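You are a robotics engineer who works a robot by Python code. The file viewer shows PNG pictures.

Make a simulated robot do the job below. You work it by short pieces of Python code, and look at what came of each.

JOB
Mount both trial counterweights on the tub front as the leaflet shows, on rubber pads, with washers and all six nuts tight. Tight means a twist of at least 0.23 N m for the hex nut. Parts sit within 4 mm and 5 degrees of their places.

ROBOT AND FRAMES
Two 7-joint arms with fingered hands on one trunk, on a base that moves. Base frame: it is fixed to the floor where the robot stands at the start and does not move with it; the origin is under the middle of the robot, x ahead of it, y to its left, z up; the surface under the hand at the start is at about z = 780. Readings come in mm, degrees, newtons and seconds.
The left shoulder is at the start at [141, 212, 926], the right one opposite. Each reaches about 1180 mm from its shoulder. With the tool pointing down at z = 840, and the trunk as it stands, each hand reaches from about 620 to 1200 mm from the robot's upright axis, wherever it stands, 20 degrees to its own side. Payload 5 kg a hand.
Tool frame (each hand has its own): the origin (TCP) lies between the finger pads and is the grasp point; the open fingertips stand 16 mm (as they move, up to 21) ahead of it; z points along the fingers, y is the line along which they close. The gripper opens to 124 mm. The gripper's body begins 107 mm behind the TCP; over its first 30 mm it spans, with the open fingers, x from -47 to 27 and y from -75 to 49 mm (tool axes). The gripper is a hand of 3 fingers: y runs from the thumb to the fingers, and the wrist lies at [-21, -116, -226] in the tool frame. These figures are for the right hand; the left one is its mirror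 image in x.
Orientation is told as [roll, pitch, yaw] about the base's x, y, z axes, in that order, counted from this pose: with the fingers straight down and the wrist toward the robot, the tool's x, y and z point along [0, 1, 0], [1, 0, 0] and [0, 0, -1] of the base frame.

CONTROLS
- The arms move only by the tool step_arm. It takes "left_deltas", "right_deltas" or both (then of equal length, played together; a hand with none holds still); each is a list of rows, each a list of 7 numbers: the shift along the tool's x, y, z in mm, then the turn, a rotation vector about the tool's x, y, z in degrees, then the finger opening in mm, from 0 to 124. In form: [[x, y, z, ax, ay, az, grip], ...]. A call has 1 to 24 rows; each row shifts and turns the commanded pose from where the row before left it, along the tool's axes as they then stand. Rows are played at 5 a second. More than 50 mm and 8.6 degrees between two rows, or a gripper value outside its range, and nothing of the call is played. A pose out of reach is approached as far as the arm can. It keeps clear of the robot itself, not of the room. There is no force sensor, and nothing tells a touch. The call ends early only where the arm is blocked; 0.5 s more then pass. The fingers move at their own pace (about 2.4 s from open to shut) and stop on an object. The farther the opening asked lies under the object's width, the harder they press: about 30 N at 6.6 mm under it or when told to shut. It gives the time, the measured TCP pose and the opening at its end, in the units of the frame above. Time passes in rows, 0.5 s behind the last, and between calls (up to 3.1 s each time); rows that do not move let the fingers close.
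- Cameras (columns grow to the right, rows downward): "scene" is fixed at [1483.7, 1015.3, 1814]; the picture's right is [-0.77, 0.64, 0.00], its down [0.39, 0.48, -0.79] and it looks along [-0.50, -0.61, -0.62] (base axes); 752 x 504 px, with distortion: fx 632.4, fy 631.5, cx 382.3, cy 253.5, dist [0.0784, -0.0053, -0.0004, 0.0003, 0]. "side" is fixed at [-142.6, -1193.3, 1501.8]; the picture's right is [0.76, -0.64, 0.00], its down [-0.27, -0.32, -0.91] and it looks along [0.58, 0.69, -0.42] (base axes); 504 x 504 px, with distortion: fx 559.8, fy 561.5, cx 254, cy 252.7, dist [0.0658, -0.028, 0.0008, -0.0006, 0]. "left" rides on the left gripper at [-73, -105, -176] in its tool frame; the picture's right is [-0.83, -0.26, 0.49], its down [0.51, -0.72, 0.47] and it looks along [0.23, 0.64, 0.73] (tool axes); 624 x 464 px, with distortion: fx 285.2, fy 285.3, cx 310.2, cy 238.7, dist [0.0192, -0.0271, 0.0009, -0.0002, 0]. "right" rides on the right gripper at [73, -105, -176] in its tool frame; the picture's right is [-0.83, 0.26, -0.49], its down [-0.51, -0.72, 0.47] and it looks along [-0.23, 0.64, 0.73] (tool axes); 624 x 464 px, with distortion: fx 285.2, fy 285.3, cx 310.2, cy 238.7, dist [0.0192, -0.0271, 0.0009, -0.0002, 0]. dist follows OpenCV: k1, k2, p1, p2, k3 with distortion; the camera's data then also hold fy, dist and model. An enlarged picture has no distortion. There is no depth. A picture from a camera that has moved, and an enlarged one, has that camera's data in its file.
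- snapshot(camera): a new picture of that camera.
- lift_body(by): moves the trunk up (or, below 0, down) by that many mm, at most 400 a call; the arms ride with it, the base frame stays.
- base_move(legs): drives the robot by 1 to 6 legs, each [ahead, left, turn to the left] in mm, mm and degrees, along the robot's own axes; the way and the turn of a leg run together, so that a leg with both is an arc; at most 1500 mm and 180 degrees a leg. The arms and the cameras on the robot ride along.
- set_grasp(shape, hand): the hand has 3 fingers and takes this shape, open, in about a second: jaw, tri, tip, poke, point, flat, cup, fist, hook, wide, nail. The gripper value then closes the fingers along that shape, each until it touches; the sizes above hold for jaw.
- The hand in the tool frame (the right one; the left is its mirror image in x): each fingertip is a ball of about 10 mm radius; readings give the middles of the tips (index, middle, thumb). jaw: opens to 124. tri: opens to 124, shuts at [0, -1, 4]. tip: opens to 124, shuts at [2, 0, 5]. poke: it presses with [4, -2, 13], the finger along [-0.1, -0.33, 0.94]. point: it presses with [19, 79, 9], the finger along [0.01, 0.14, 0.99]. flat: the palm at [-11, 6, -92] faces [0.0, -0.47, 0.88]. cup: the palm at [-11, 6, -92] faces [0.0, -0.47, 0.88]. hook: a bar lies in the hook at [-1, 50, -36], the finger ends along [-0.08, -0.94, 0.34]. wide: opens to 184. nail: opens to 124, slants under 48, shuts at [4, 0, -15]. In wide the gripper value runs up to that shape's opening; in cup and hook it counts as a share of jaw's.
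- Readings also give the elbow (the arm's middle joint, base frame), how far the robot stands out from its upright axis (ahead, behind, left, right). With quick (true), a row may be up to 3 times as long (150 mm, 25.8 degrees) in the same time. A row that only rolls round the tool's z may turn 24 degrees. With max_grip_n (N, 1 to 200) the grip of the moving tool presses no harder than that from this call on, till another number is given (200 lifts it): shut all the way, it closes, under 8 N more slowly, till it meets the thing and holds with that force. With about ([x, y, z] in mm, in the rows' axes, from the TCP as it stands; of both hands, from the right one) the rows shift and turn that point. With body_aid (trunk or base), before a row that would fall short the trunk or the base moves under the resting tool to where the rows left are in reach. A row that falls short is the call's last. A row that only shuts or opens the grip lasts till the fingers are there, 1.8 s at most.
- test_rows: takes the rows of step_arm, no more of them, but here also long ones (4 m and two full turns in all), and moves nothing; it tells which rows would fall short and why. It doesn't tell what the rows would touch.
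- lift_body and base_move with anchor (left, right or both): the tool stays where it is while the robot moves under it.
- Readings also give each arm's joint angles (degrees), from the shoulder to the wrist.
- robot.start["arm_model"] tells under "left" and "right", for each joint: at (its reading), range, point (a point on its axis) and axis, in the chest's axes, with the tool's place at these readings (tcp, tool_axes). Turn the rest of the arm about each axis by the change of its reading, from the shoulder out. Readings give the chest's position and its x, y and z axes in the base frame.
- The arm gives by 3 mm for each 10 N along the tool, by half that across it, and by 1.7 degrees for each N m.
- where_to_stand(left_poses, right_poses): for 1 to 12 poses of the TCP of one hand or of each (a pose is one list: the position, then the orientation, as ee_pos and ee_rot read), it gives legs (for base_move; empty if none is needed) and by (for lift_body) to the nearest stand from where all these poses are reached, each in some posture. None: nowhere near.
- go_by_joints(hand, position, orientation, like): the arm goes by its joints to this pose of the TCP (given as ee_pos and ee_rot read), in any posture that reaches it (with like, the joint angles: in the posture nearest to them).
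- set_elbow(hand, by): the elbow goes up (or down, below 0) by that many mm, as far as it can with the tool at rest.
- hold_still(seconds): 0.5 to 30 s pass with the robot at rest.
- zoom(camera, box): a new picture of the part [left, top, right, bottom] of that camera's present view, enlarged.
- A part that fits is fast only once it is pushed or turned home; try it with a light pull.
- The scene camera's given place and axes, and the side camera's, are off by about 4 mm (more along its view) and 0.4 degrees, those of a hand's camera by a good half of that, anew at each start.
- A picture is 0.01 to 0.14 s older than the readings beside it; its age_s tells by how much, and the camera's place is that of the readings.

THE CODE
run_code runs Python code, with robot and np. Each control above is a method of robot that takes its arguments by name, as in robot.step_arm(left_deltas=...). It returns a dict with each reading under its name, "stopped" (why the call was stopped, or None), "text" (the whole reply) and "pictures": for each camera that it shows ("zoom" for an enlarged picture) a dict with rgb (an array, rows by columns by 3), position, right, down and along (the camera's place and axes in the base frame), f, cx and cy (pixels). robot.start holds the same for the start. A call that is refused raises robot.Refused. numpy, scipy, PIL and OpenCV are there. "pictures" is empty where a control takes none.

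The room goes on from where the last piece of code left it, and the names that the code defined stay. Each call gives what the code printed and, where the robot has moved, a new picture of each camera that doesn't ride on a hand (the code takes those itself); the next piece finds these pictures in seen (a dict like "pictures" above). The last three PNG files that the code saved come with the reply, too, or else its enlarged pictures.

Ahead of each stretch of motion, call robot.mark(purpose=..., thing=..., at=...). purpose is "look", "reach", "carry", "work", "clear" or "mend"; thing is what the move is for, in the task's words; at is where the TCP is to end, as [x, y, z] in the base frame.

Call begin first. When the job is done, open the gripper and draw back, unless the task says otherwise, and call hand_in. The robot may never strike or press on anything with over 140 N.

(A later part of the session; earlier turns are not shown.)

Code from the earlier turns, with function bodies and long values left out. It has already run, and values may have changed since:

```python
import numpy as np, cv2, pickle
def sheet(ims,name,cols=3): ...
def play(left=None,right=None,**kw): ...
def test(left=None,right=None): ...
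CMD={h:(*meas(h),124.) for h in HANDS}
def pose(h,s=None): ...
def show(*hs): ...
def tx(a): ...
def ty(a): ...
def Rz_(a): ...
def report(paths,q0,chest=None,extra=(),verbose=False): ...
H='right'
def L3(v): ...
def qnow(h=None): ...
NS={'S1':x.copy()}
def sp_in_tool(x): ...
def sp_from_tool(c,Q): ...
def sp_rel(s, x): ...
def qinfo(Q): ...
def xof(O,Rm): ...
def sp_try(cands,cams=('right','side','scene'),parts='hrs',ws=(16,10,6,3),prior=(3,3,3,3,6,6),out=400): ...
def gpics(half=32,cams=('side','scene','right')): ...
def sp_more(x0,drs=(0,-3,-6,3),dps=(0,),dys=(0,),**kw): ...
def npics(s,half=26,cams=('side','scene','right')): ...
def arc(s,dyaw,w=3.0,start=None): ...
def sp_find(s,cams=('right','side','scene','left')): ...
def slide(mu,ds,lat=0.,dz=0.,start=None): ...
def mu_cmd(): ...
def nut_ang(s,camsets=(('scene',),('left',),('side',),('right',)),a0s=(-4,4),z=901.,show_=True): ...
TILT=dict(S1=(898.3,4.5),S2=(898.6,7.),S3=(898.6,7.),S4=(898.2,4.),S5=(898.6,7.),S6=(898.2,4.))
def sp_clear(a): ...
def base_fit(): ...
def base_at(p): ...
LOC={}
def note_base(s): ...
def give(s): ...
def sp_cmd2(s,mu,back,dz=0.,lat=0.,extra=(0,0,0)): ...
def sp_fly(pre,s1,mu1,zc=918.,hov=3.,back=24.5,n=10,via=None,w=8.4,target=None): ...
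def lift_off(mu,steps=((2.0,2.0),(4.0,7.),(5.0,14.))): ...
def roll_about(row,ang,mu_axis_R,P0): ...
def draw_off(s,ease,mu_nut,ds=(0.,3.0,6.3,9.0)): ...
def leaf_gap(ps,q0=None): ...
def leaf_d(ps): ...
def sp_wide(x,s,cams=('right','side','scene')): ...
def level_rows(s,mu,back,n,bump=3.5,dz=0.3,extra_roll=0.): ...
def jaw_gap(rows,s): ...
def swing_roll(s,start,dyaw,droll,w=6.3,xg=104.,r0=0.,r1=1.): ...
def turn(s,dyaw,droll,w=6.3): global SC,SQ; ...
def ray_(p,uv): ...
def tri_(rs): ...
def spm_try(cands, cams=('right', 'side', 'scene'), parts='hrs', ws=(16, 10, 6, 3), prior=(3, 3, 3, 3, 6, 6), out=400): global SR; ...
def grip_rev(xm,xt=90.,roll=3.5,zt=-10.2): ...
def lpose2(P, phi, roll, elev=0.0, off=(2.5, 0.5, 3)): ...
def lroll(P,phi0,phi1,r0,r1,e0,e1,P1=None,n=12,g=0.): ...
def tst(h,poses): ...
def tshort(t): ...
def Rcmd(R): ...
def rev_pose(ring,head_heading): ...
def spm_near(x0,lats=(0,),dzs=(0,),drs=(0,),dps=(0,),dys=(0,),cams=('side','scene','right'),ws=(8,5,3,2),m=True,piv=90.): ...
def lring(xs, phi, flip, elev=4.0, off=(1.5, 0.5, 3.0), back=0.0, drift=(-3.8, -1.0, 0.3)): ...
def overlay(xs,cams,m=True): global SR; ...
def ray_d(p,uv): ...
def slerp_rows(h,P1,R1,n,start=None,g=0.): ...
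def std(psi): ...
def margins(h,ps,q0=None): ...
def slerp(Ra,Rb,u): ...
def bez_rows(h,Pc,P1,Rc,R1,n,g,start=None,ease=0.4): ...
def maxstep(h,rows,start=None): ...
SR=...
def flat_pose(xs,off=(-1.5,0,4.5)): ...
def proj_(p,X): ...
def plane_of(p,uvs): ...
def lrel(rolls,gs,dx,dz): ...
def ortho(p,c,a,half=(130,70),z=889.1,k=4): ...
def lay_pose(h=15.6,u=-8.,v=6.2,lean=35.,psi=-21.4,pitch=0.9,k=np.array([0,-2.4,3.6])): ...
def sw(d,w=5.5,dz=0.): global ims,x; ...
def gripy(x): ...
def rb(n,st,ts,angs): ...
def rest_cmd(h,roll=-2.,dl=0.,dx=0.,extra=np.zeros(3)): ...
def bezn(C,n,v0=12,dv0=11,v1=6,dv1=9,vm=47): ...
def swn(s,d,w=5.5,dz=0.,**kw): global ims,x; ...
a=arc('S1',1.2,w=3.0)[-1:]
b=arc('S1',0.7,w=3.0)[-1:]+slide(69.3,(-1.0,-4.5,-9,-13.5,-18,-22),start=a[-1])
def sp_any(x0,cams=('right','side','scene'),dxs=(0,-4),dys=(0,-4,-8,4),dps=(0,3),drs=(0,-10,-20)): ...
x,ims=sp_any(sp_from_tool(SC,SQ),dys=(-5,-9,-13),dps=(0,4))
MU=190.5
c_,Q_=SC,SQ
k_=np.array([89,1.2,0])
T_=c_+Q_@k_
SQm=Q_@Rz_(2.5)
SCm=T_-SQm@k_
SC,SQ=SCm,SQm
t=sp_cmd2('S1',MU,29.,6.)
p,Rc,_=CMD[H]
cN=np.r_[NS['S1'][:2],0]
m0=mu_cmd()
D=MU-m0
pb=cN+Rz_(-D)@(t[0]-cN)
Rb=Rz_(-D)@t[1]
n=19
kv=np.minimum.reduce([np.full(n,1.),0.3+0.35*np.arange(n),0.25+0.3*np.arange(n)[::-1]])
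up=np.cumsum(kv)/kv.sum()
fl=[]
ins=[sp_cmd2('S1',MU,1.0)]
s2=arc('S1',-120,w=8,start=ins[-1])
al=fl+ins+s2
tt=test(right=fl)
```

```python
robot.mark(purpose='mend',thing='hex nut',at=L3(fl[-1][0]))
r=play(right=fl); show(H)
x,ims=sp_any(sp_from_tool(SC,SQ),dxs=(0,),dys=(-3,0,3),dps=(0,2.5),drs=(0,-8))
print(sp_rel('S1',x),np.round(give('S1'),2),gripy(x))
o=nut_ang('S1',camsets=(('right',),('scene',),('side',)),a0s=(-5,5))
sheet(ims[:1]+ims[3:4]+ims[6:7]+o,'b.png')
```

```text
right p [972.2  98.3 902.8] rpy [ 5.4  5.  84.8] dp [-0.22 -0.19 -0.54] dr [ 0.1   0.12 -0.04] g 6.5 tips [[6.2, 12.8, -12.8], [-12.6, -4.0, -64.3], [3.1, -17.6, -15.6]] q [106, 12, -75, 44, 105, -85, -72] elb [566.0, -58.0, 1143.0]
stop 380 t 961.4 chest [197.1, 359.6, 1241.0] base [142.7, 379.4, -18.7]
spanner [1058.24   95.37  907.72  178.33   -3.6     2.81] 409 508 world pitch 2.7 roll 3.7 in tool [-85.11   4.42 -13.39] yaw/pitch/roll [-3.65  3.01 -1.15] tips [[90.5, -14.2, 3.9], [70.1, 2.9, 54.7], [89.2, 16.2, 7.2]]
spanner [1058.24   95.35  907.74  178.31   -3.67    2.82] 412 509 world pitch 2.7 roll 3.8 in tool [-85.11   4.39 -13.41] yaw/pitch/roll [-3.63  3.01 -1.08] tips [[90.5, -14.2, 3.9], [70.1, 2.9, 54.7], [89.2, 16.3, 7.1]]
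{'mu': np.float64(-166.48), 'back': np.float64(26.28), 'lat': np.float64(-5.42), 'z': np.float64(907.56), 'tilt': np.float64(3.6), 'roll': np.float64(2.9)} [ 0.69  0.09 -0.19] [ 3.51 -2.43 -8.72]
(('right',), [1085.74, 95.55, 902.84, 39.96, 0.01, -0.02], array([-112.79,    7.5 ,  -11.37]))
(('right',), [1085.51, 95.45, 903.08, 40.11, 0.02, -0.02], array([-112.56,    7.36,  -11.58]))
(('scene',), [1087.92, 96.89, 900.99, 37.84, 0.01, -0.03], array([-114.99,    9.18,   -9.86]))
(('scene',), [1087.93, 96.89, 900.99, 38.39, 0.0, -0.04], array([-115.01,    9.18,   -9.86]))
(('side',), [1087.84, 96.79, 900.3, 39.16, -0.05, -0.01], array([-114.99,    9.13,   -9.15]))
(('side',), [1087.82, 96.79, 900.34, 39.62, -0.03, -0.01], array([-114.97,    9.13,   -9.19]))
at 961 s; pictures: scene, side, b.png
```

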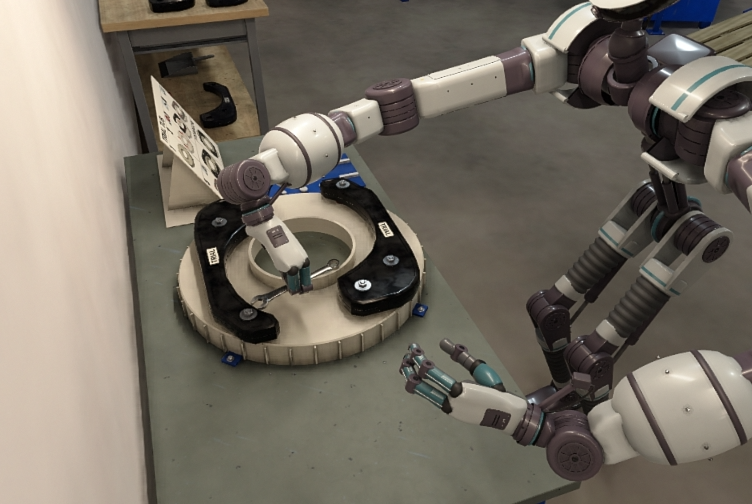

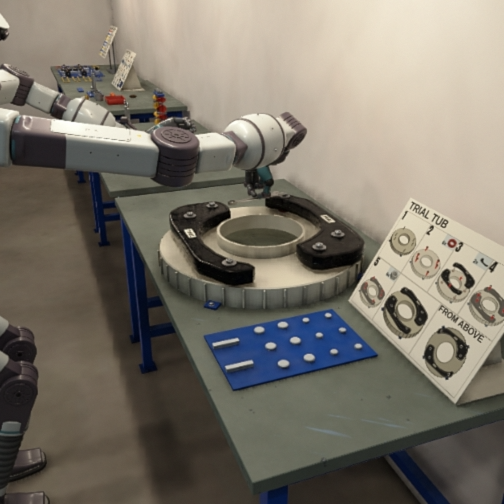

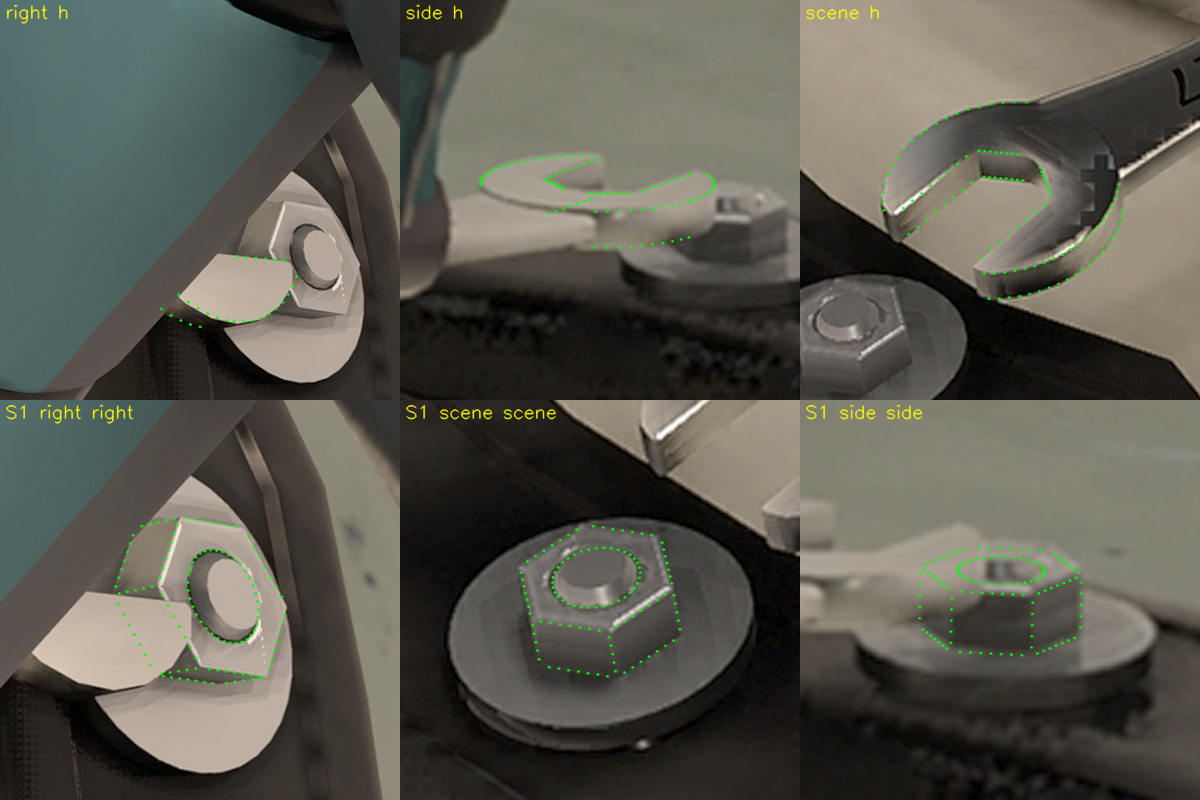

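```python
SC,SQ=sp_in_tool(x); NS['S1'][3]=39.2; MU=189.2; P,R=pose(H); LOC['S1']=[P-CMD[H][0]-base_at(P)]*2+LOC['S1'][-2:]
b=level_rows('S1',MU,20.8,4,bump=1.0,dz=0.3)
print(jaw_gap(b,'S1'),maxstep(H,b))
robot.mark(purpose='mend',thing='hex nut',at=L3(b[-1][0]))
r=play(right=b); show(H)
x,ims=sp_find('S1',cams=('right','side','scene'))
sheet(ims[:1]+ims[3:4]+ims[6:7]+npics('S1',half=22,cams=('side','scene','right')),'b.png'); print('give',np.round(give('S1'),2),gripy(x))
```

```text
[[6.2, 10.0, 903.2], [5.2, 8.1, 901.3], [3.9, 4.7, 897.9], [2.9, 2.0, 895.2]] (np.float64(1.8), np.float64(3.8))
right p [979.2 104.5 897.3] rpy [ 7.7  2.3 80.1] dp [ 0.14  1.72 -0.7 ] dr [ 0.3   0.04 -0.14] g 6.5 tips [[6.2, 12.8, -12.8], [-12.6, -4.0, -64.3], [3.1, -17.6, -15.6]] q [106, 11, -76, 41, 108, -84, -70] elb [571.0, -50.0, 1142.0]
stop 381 t 962.6 chest [197.1, 360.2, 1239.7] base [142.7, 379.4, -18.7]
spanner [1064.62   93.07  898.67  173.37   -0.43    5.06] 356 503 world pitch 5.0 roll 1.0 in tool [-85.1    3.32 -13.02] yaw/pitch/roll [-3.4   2.81 -1.04] tips [[90.5, -14.9, 4.0], [70.2, 2.2, 54.8], [89.0, 15.5, 7.2]]
spanner [1064.59   92.96  898.64  173.33   -0.31    5.06] 391 495 world pitch 5.0 roll 0.9 in tool [-85.1    3.21 -12.97] yaw/pitch/roll [-3.37  2.8  -1.15] tips [[90.5, -15.0, 4.0], [70.2, 2.0, 54.9], [89.0, 15.5, 7.2]]
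S1 {'mu': -171.35, 'back': 20.73, 'lat': 0.4, 'z': 898.37, 'tilt': 5.05, 'roll': -0.45}
give [-1.51 -0.34 -0.3 ] [ 3.57 -3.2  -8.61]
at 963 s; pictures: scene, side, b.png
```

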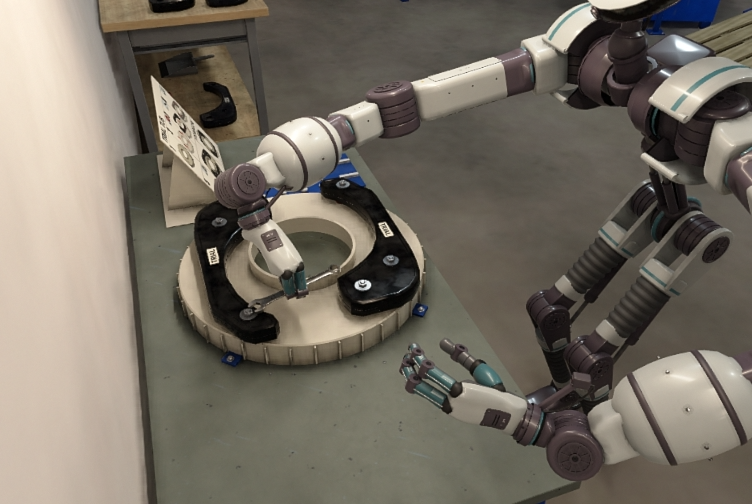

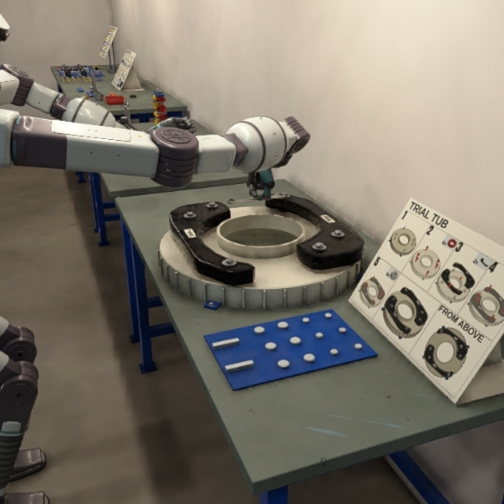

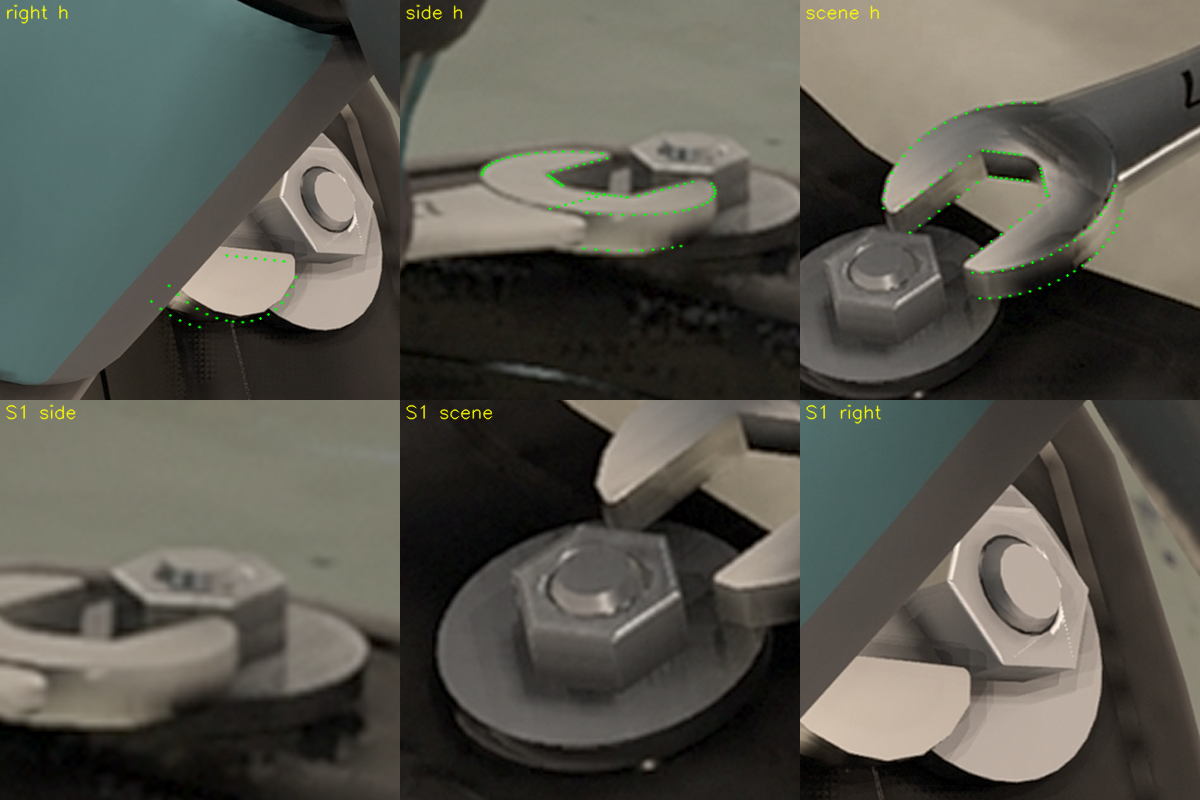

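```python
SC,SQ=sp_in_tool(x); note_base('S1')
b=slide(189.0,(1.0,3.4,6.1,8.1),lat=-0.25,dz=0.4)
robot.mark(purpose='mend',thing='hex nut',at=L3(b[-1][0]))
r=play(right=b); show(H)
x,ims=sp_find('S1',cams=('right','side','scene'))
sheet(ims[:1]+ims[3:4]+ims[6:7],'b.png'); print('give',np.round(give('S1'),2),gripy(x),mu_cmd())
```

```text
right p [987.5 104.8 897.6] rpy [ 7.7  2.3 80.2] dp [ 0.42  0.47 -0.74] dr [ 0.32  0.09 -0.09] g 6.8 tips [[5.3, 11.6, -14.3], [-12.6, -4.0, -64.3], [3.1, -17.6, -15.6]] q [106, 9, -76, 37, 108, -85, -72] elb [575.0, -32.0, 1143.0]
stop 382 t 963.6 chest [197.2, 360.4, 1239.7] base [142.7, 379.4, -18.7]
spanner [1072.93   94.53  899.5   173.95    0.69    4.77] 419 510 world pitch 4.8 roll -0.2 in tool [-84.89   4.42 -13.59] yaw/pitch/roll [-3.97  3.05 -2.18] tips [[89.3, -13.6, 5.0], [69.9, 1.5, 54.6], [89.1, 15.6, 7.3]]
spanner [1072.93   94.55  899.51  173.95    0.77    4.75] 426 509 world pitch 4.8 roll -0.3 in tool [-84.89   4.43 -13.6 ] yaw/pitch/roll [-3.97  3.06 -2.26] tips [[89.3, -13.6, 5.0], [69.9, 1.5, 54.6], [89.1, 15.6, 7.3]]
S1 {'mu': -170.69, 'back': 12.24, 'lat': -0.09, 'z': 899.27, 'tilt': 4.57, 'roll': -1.52}
give [-0.01 -0.64 -0.27] [ 3.69 -2.92 -8.81] 188.7654676607205
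at 964 s; pictures: scene, side, b.png
```

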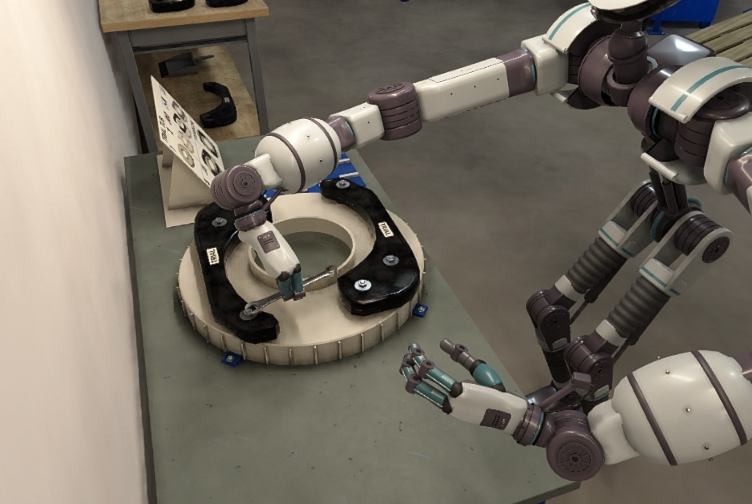

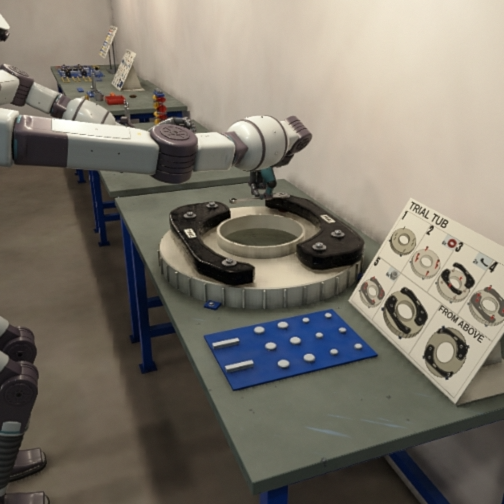

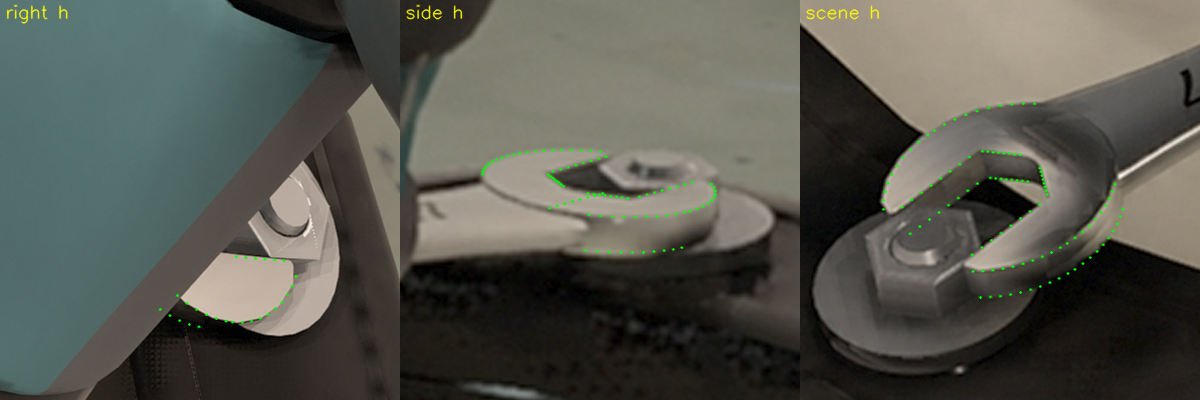

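```python
SC,SQ=sp_in_tool(x); note_base('S1')
b=slide(189.2,(2.5,6.0,9.2,11.0),lat=0.05,dz=-0.8)
b+=arc('S1',-26,w=5.5,start=b[-1])
print(tshort(test(right=b)))
robot.mark(purpose='mend',thing='hex nut',at=L3(b[-1][0]))
r=play(right=b,max_grip_n=13); show(H)
x,ims=sp_find('S1',cams=('right','side','scene')); rl=sp_rel('S1',x)
print('give',np.round(give('S1'),2),'mu cmd %.2f lag %.2f'%(mu_cmd(),(rl['mu']-mu_cmd()+180)%360-180),gripy(x))
sheet(ims[:1]+ims[3:4]+ims[6:7]+gpics(),'b.png')
```

```text
OK
right p [1008.9  143.1  896.6] rpy [ 7.9  2.7 54.4] dp [-2.21 -1.41 -0.99] dr [0.11 0.31 0.17] g 7.4 tips [[5.3, 11.6, -14.3], [-12.6, -4.0, -64.3], [2.6, -18.7, -16.0]] q [105, 14, -78, 51, 103, -67, -40] elb [559.0, -68.0, 1139.0]
stop 383 t 965.9 chest [195.8, 359.8, 1239.4] base [142.7, 379.3, -18.7]
spanner [1083.12   98.26  899.01  150.34    1.56    4.35] 395 514 world pitch 4.6 roll 0.8 in tool [-85.32   6.54 -14.61] yaw/pitch/roll [-6.07  3.58 -1.45] tips [[89.4, -14.7, 5.0], [70.2, 1.8, 54.2], [89.8, 15.7, 7.3]]
spanner [1083.12   98.31  899.05  150.37    1.62    4.29] 406 508 world pitch 4.5 roll 0.7 in tool [-85.28   6.58 -14.64] yaw/pitch/roll [-6.1   3.6  -1.52] tips [[89.4, -14.7, 5.0], [70.1, 1.7, 54.2], [89.8, 15.7, 7.3]]
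S1 {'mu': 165.69, 'back': 2.11, 'lat': -0.13, 'z': 898.81, 'tilt': 4.56, 'roll': -0.5}
give [ 2.69  0.73 -0.4 ] mu cmd 163.37 lag 2.32 [ 2.91 -4.05 -9.03]
at 966 s; pictures: scene, side, b.png
```

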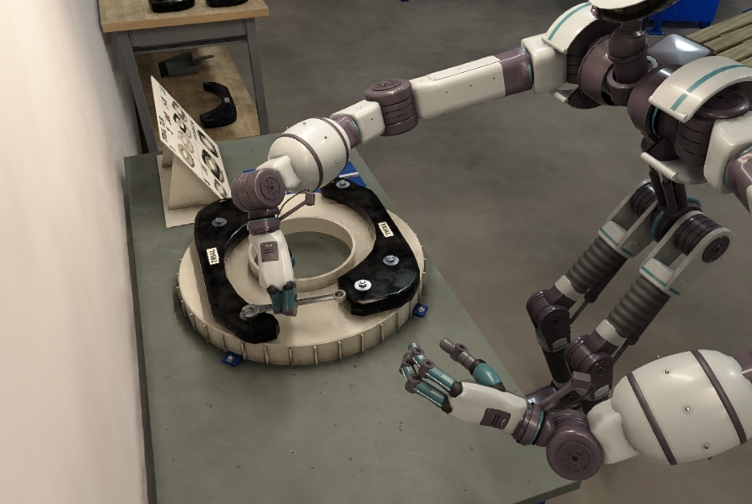

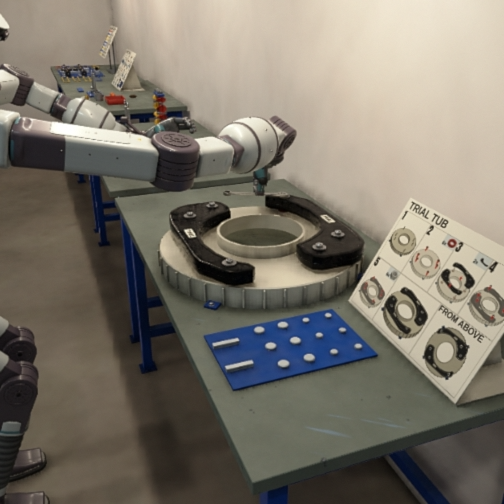

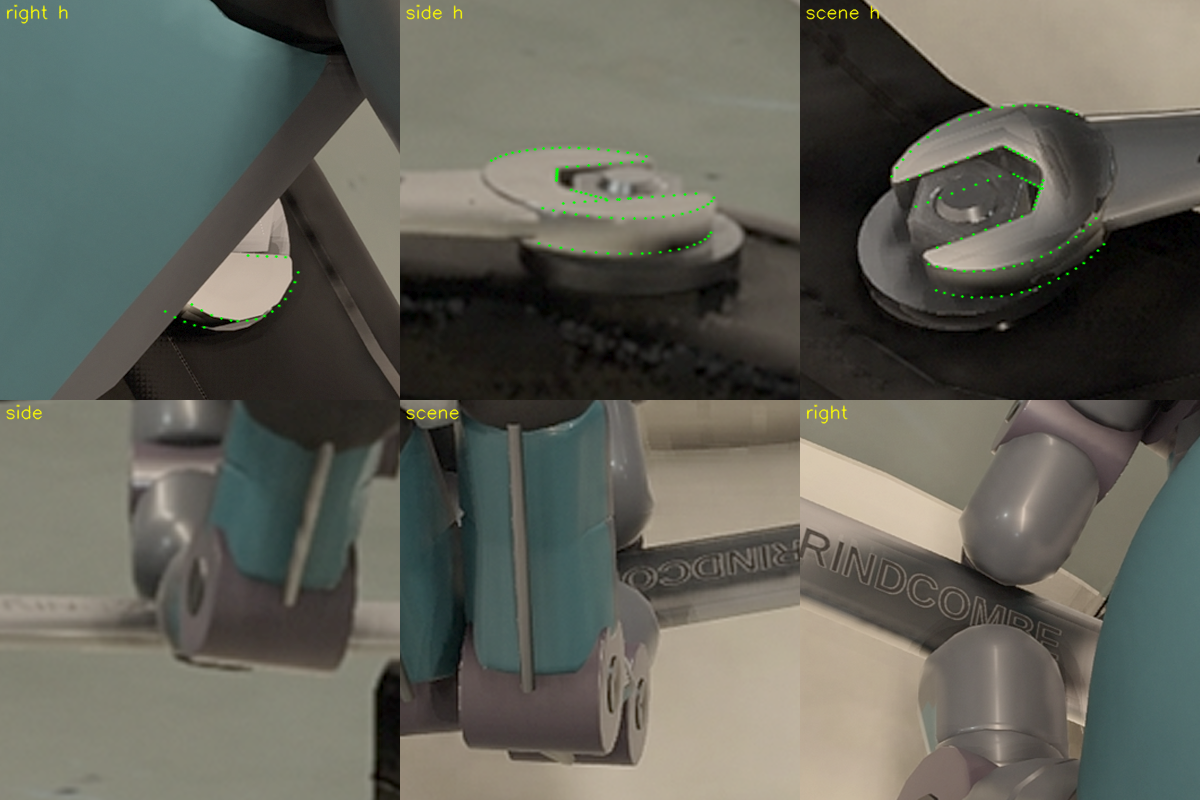

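```python
a=arc('S1',3.2,w=3.0)[-1:]
b=arc('S1',1.9,w=3.0)[-1:]+slide(167.4,(-0.6,-3.5,-7.5,-12,-16.5,-21),start=a[-1])
tt=test(right=b); print(tshort(tt))
robot.mark(purpose='clear',thing='hex nut',at=L3(b[-1][0])); play(right=b,max_grip_n=12); show(H)
x,ims=sp_any(sp_from_tool(SC,SQ),dxs=(0,-4),dys=(-5,0,5),dps=(0,2.5),drs=(0,-10))
print(sp_rel('S1',x),np.round(give('S1'),2),gripy(x))
NS['S1'][3]=17.7; o=nut_ang('S1',camsets=(('right',),('scene',),('side',)),a0s=(-5,5))
sheet(ims[:1]+ims[3:4]+ims[6:7]+o,'b.png')
```

```text
OK
right p [988.1 144.5 896.7] rpy [ 7.8  2.6 57.3] dp [ 0.11 -0.29 -0.89] dr [ 0.14  0.2  -0.16] g 7.4 tips [[5.3, 11.6, -14.3], [-12.6, -4.0, -64.3], [2.6, -18.7, -16.0]] q [105, 16, -77, 56, 102, -68, -40] elb [547.0, -86.0, 1131.0]
stop 384 t 967.8 chest [196.7, 359.9, 1240.4] base [142.7, 379.4, -18.7]
spanner [1063.8   101.64  900.14  151.61    2.33    3.31] 419 522 world pitch 4.0 roll -0.5 in tool [-85.5    4.65 -15.46] yaw/pitch/roll [-4.51  3.98 -2.79] tips [[89.8, -14.3, 4.5], [69.8, 0.6, 53.9], [89.4, 16.0, 7.5]]
spanner [1063.8   101.64  900.16  151.6     2.32    3.32] 438 523 world pitch 4.0 roll -0.5 in tool [-85.5    4.64 -15.47] yaw/pitch/roll [-4.5   3.98 -2.77] tips [[89.8, -14.3, 4.5], [69.8, 0.6, 53.9], [89.4, 16.1, 7.4]]
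{'mu': np.float64(166.95), 'back': np.float64(21.68), 'lat': np.float64(0.87), 'z': np.float64(899.96), 'tilt': np.float64(3.76), 'roll': np.float64(-1.51)} [ 0.56 -0.66 -0.34] [ 2.92 -3.52 -9.25]
(('right',), [1087.6, 97.5, 900.96, 15.58, 0.07, -2.89], array([-107.39,   13.97,  -19.72]))
(('right',), [1087.53, 97.44, 900.99, 17.03, 0.06, -2.5], array([-107.36,   13.89,  -19.75]))
(('scene',), [1087.74, 96.5, 901.03, 15.25, -0.03, -0.01], array([-108.04,   13.21,  -19.84]))
(('scene',), [1087.51, 96.51, 901.03, 15.38, -6.34, 0.01], array([-107.84,   13.1 ,  -19.81]))
(('side',), [1087.61, 96.71, 900.94, 19.89, 0.04, -0.03], array([-107.82,   13.31,  -19.73]))
(('side',), [1087.59, 96.69, 900.93, 20.28, 0.03, -0.03], array([-107.82,   13.28,  -19.72]))
at 968 s; pictures: scene, side, b.png
```

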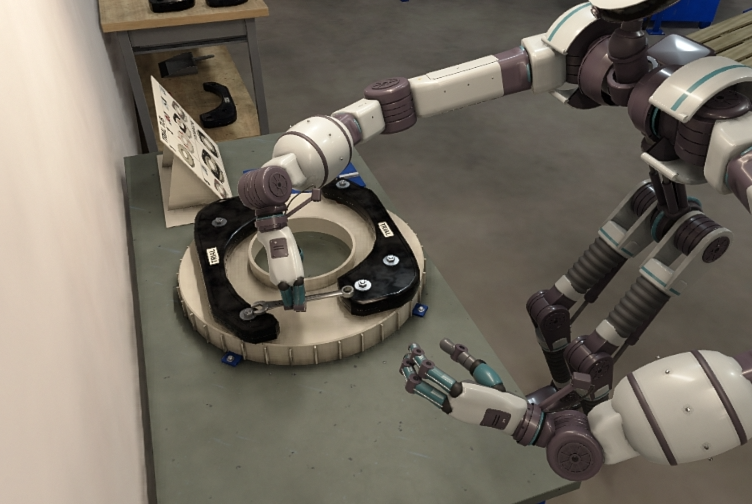

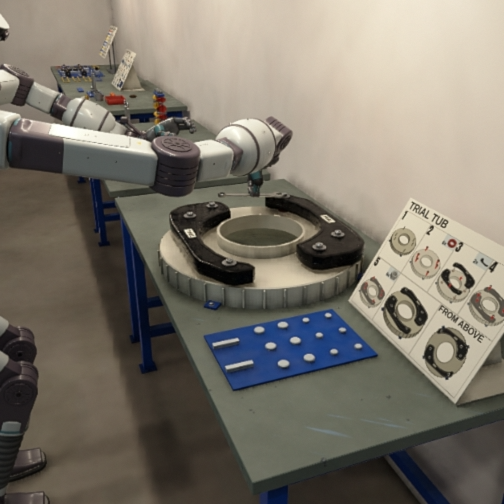

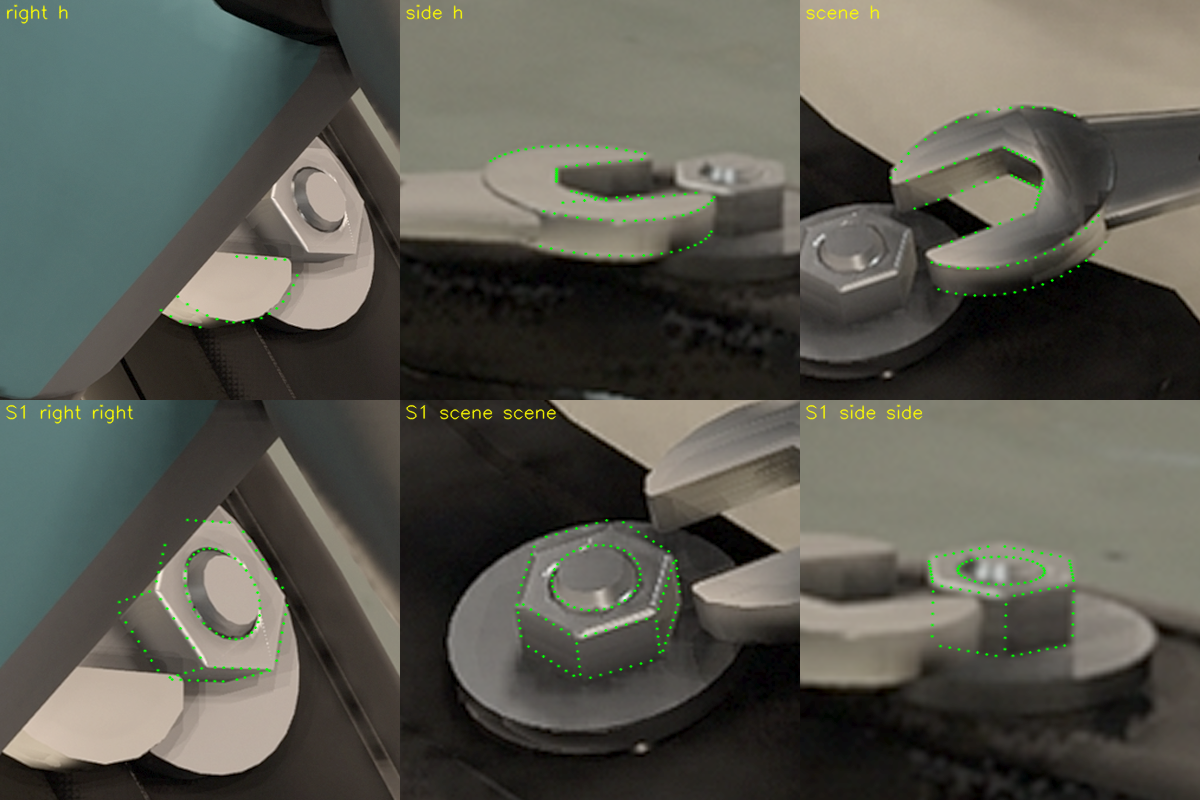

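```python
SC,SQ=sp_in_tool(x); MU=118.0; TILT['S5']=(898.6,5.0); print(LOC['S5']); LOC['S5']=[np.array([-0.6,0.2,0.3])]
pre=lift_off(167.4,steps=((3.0,2.5),(8.,9.)))
fl=sp_fly(pre,'S5',MU,zc=915.,hov=13.,back=30,n=10,via=np.array([900,250.]),w=7.5)
fl+=[sp_cmd2('S5',MU,28.,7.5),sp_cmd2('S5',MU,26.5,4.5)]
for q in fl: print((q[0]+q[1]@SC).round(0),end=' ')
print(len(fl),maxstep(H,fl),sp_clear(fl),jaw_gap(fl[-5:],'S5'))
ins=[sp_cmd2('S5',MU,1.0)]; s2=arc('S5',-35,w=6,start=ins[-1]); al=fl+ins+s2
tt=test(right=fl); print(tshort(tt))
print(report({'left':[CMD['left']]*len(al),'right':al},{'left':qnow('left'),'right':qnow('right')}))
```

```text
[array([-0.76,  0.35,  0.04]), array([0.02, 0.8 , 0.36]), array([-0.34,  0.55,  0.18]), array([-0.53,  0.18, -0.12])]
[1061.  103.  904.] [1056.  104.  910.] [1046.  111.  916.] [1028.  121.  919.] [1004.  134.  918.] [977. 149. 918.] [947. 164. 918.] [917. 178. 918.] [888. 188. 918.] [862. 196. 917.] [843. 201. 916.] [833. 204. 913.] [834. 202. 907.] [835. 201. 904.] 14 (np.float64(6.0), np.float64(30.4)) [(0, 'S1', 1, 18, 899.9), (1, 'S1', 1, 22, 906.4), (11, 'S5', 0, 17, 908.4), (12, 'S5', 0, 15, 902.9), (13, 'S5', 0, 13, 899.9)] [[10.5, 18.5, 911.7], [8.7, 16.7, 909.9], [11.6, 14.1, 907.3], [9.3, 8.6, 901.8], [7.9, 5.6, 898.8]]
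OK
 | left margin 37 (j3) room 139 dq 0.7 err 0.0 end [108, 77, -110, 92, -125, -49, -75] | right margin 32 (j6) room 143 dq 14.0 err 0.0 end [105, 20, -87, 101, 45, -82, 93] | gap 260
at 968 s; pictures: scene, side
```

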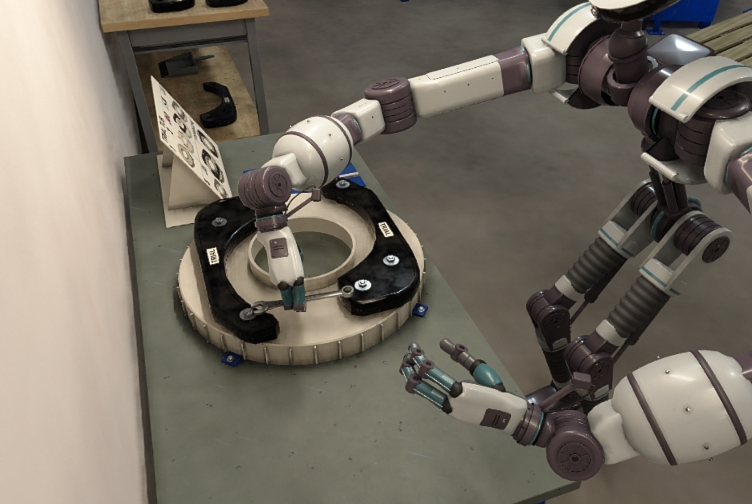

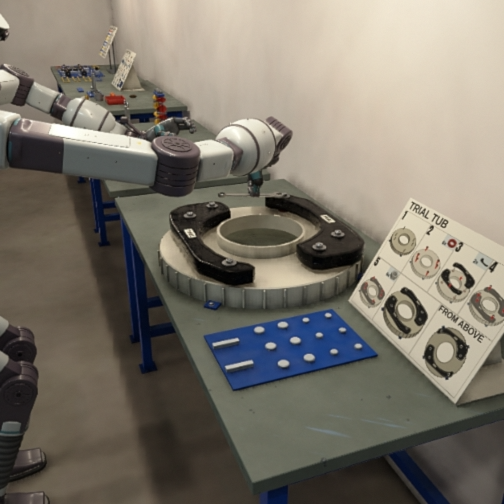

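```python
robot.mark(purpose='carry',thing='spanner',at=L3(fl[-1][0]))
r=play(right=fl); show(H)
x,ims=sp_any(sp_from_tool(SC,SQ),dxs=(0,),dys=(-3,0,3),dps=(0,2.5,-2.5),drs=(0,-8))
print(sp_rel('S5',x),np.round(give('S5'),2),gripy(x))
o=nut_ang('S5',camsets=(('right',),('scene',),('side',)),a0s=(-4,4))
sheet(ims[:1]+ims[3:4]+ims[6:7]+o,'b.png')
print('S1'); o=nut_ang('S1',camsets=(('scene',),('side',)),a0s=(0,))
```

```text
right p [817.  286.4 901.6] rpy [8.6 4.7 8.3] dp [-0.54  0.02 -0.47] dr [-0.01  0.4   0.  ] g 7.5 tips [[5.3, 11.6, -14.3], [-12.6, -4.0, -64.3], [2.6, -18.7, -16.0]] q [108, 27, -91, 109, 56, -64, 64] elb [501.0, -159.0, 1153.0]
stop 385 t 971.0 chest [196.7, 359.8, 1240.2] base [142.7, 379.4, -18.7]
spanner [835.46 201.4  905.26 102.73   3.85   0.96] 337 446 world pitch 4.0 roll 0.1 in tool [-85.21   5.58 -17.  ] yaw/pitch/roll [-4.71  4.95 -4.33] tips [[89.6, -13.7, 4.1], [68.8, -0.1, 53.6], [89.3, 16.5, 7.9]]
spanner [835.56 201.38 905.3  102.76   3.82   1.  ] 361 443 world pitch 3.9 roll 0.1 in tool [-85.23   5.68 -17.05] yaw/pitch/roll [-4.73  4.97 -4.29] tips [[89.6, -13.7, 4.1], [68.8, 0.0, 53.5], [89.3, 16.6, 7.9]]
{'mu': np.float64(118.09), 'back': np.float64(25.12), 'lat': np.float64(-1.01), 'z': np.float64(905.1), 'tilt': np.float64(3.84), 'roll': np.float64(-0.91)} [-0.31 -1.03  0.59] [ 3.02 -2.83 -9.25]
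(('right',), [846.3, 176.68, 901.01, 27.4, -1.57, -1.27], array([-111.49,   13.05,  -17.26]))
(('right',), [846.23, 176.76, 901.05, 28.34, -0.97, -0.09], array([-111.39,   12.99,  -17.29]))
(('scene',), [848.25, 176.1, 900.97, 26.64, 0.03, 0.03], array([-112.32,   14.89,  -17.51]))
(('scene',), [848.48, 176.21, 900.97, 30.93, 0.01, -0.01], array([-112.24,   15.14,  -17.52]))
(('side',), [847.57, 175.76, 900.93, 27.91, 2.4, -0.06], array([-112.57,   14.17,  -17.44]))
(('side',), [847.62, 175.9, 900.95, 27.01, 1.85, -2.87], array([-112.44,   14.24,  -17.45]))
S1
(('scene',), [1088.28, 97.19, 900.96, 17.67, 0.04, 0.0], array([-221.18,  240.17,  -52.73]))
(('side',), [1087.29, 96.51, 900.87, 20.7, 0.03, -0.04], array([-221.73,  239.11,  -52.64]))
at 971 s; pictures: scene, side, b.png
```

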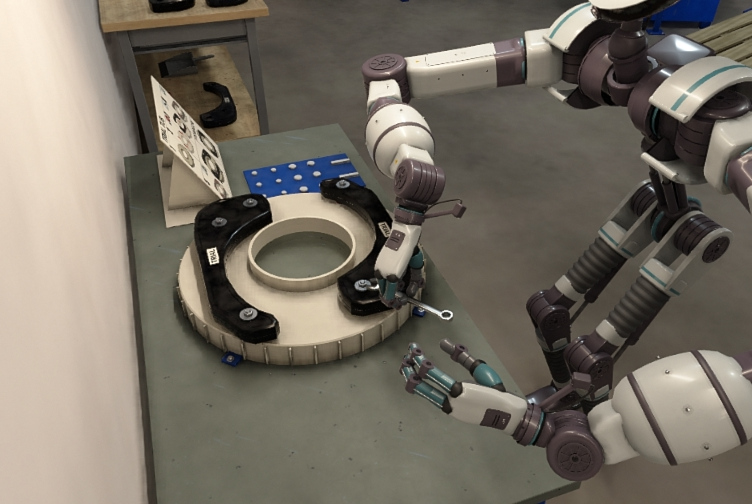

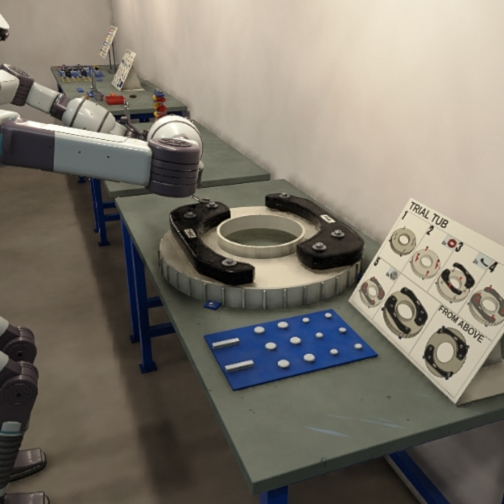

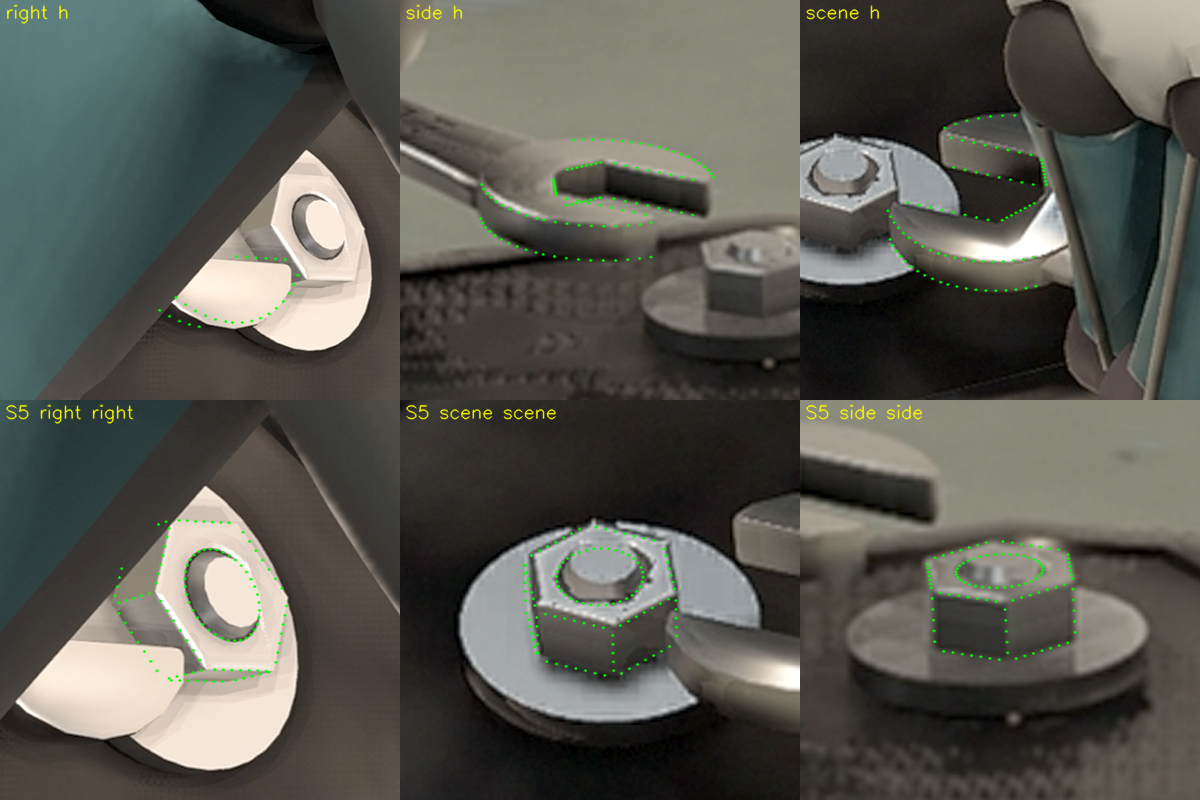

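```python
SC,SQ=sp_in_tool(x); P,R=pose(H); LOC['S5']=[P-CMD[H][0]-base_at(P)]*2+LOC['S5']; MU=117.9
b=level_rows('S5',MU,20.7,3,bump=0.,dz=0.0)
print(jaw_gap(b,'S5'),maxstep(H,b))
robot.mark(purpose='reach',thing='hex nut',at=L3(b[-1][0]))
r=play(right=b); show(H)
x,ims=sp_find('S5',cams=('right','side','scene'))
sheet(ims[:1]+ims[3:4]+ims[6:7]+npics('S5',half=22,cams=('side','scene','right')),'b.png'); print('give',np.round(give('S5'),2),gripy(x))
```

```text
[[5.6, 7.1, 900.3], [4.2, 4.2, 897.4], [2.9, 1.3, 894.5]] (np.float64(0.8), np.float64(3.1))
right p [819.6 282.5 897.8] rpy [9.4 6.1 8.1] dp [0.42 0.82 0.57] dr [-0.05  0.23 -0.  ] g 7.5 tips [[5.3, 11.6, -14.3], [-12.6, -4.0, -64.3], [2.6, -18.7, -16.0]] q [107, 27, -90, 108, 57, -64, 63] elb [500.0, -161.0, 1147.0]
stop 386 t 971.9 chest [196.8, 359.9, 1240.2] base [142.7, 379.4, -18.7]
spanner [836.87 197.43 899.34 102.23   4.64   3.02] 340 455 world pitch 5.2 roll 2.0 in tool [-85.15   4.85 -16.12] yaw/pitch/roll [-4.54  4.63 -3.74] tips [[89.5, -14.2, 4.6], [68.9, -0.1, 54.0], [89.1, 16.1, 8.0]]
spanner [836.85 197.42 899.3  102.21   4.7    2.83] 344 454 world pitch 5.2 roll 1.8 in tool [-85.16   4.83 -16.07] yaw/pitch/roll [-4.54  4.61 -3.94] tips [[89.5, -14.2, 4.6], [68.9, -0.3, 54.0], [89.1, 16.0, 8.1]]
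S5 {'mu': 117.49, 'back': 21.03, 'lat': -0.04, 'z': 899.02, 'tilt': 5.48, 'roll': 0.34}
give [-1.29  0.    1.34] [ 3.18 -3.37 -8.85]
at 972 s; pictures: scene, side, b.png
```

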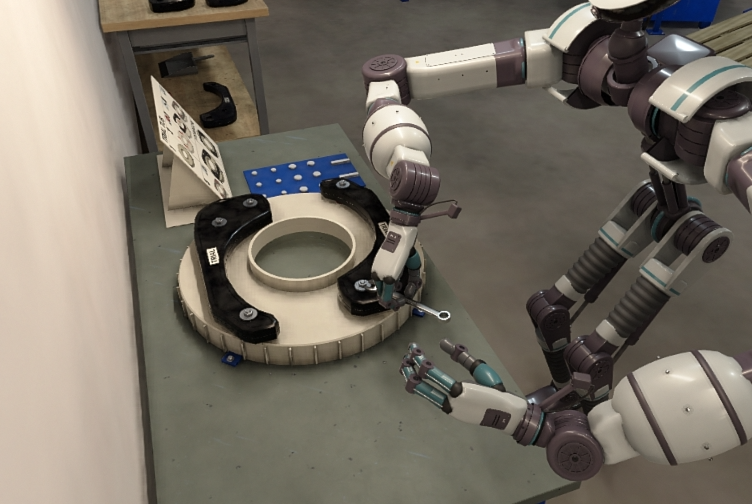

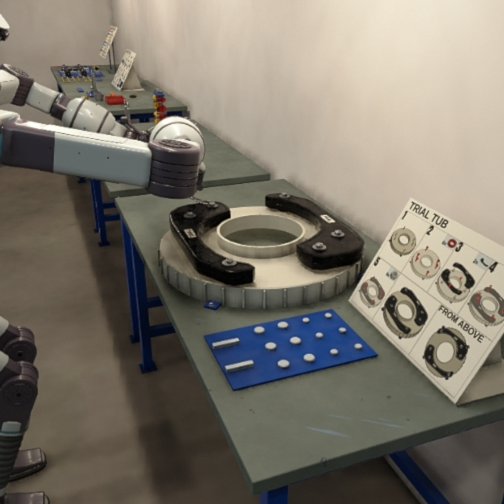

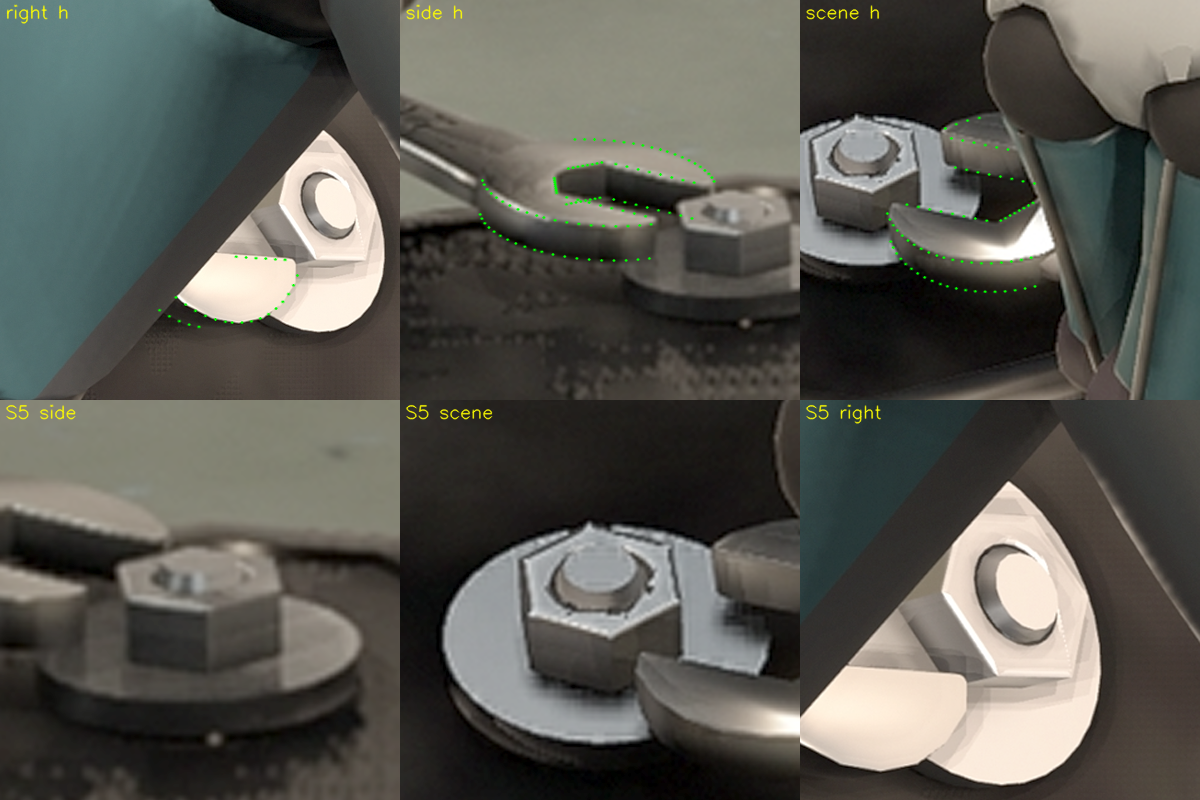

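```python
SC,SQ=sp_in_tool(x); note_base('S5')
b=slide(117.7,(1.2,3.6,6.3,8.4),lat=0.15,dz=-0.2)
robot.mark(purpose='reach',thing='hex nut',at=L3(b[-1][0]))
r=play(right=b); show(H)
x,ims=sp_find('S5',cams=('right','side','scene'))
sheet(ims[:1]+ims[3:4]+ims[6:7],'b.png'); print('give',np.round(give('S5'),2),gripy(x),mu_cmd())
```

```text
right p [823.6 274.6 897. ] rpy [9.4 6.1 8.1] dp [ 0.55  0.45 -0.02] dr [-0.07  0.24 -0.03] g 7.5 tips [[5.3, 11.6, -14.3], [-12.6, -4.0, -64.3], [2.6, -18.7, -16.0]] q [107, 27, -90, 107, 58, -64, 62] elb [494.0, -164.0, 1147.0]
stop 387 t 973.1 chest [196.8, 359.9, 1240.2] base [142.7, 379.4, -18.7]
spanner [841.04 189.63 898.62 102.48   4.72   2.94] 310 455 world pitch 5.2 roll 1.8 in tool [-85.09   5.16 -16.2 ] yaw/pitch/roll [-4.84  4.58 -3.84] tips [[89.4, -14.3, 4.4], [68.9, -0.2, 53.9], [89.1, 15.9, 7.9]]
spanner [840.45 189.44 898.73 102.26   4.74   2.67] 318 446 world pitch 5.2 roll 1.6 in tool [-85.19   4.54 -16.26] yaw/pitch/roll [-4.63  4.6  -4.11] tips [[89.5, -14.6, 4.3], [69.0, -0.9, 53.8], [89.1, 15.6, 7.9]]
S5 {'mu': 117.55, 'back': 12.29, 'lat': 0.44, 'z': 898.44, 'tilt': 5.44, 'roll': 0.17}
give [-1.05 -0.38  0.48] [ 3.14 -3.81 -9.04] 117.51707238113136
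at 973 s; pictures: scene, side, b.png
```

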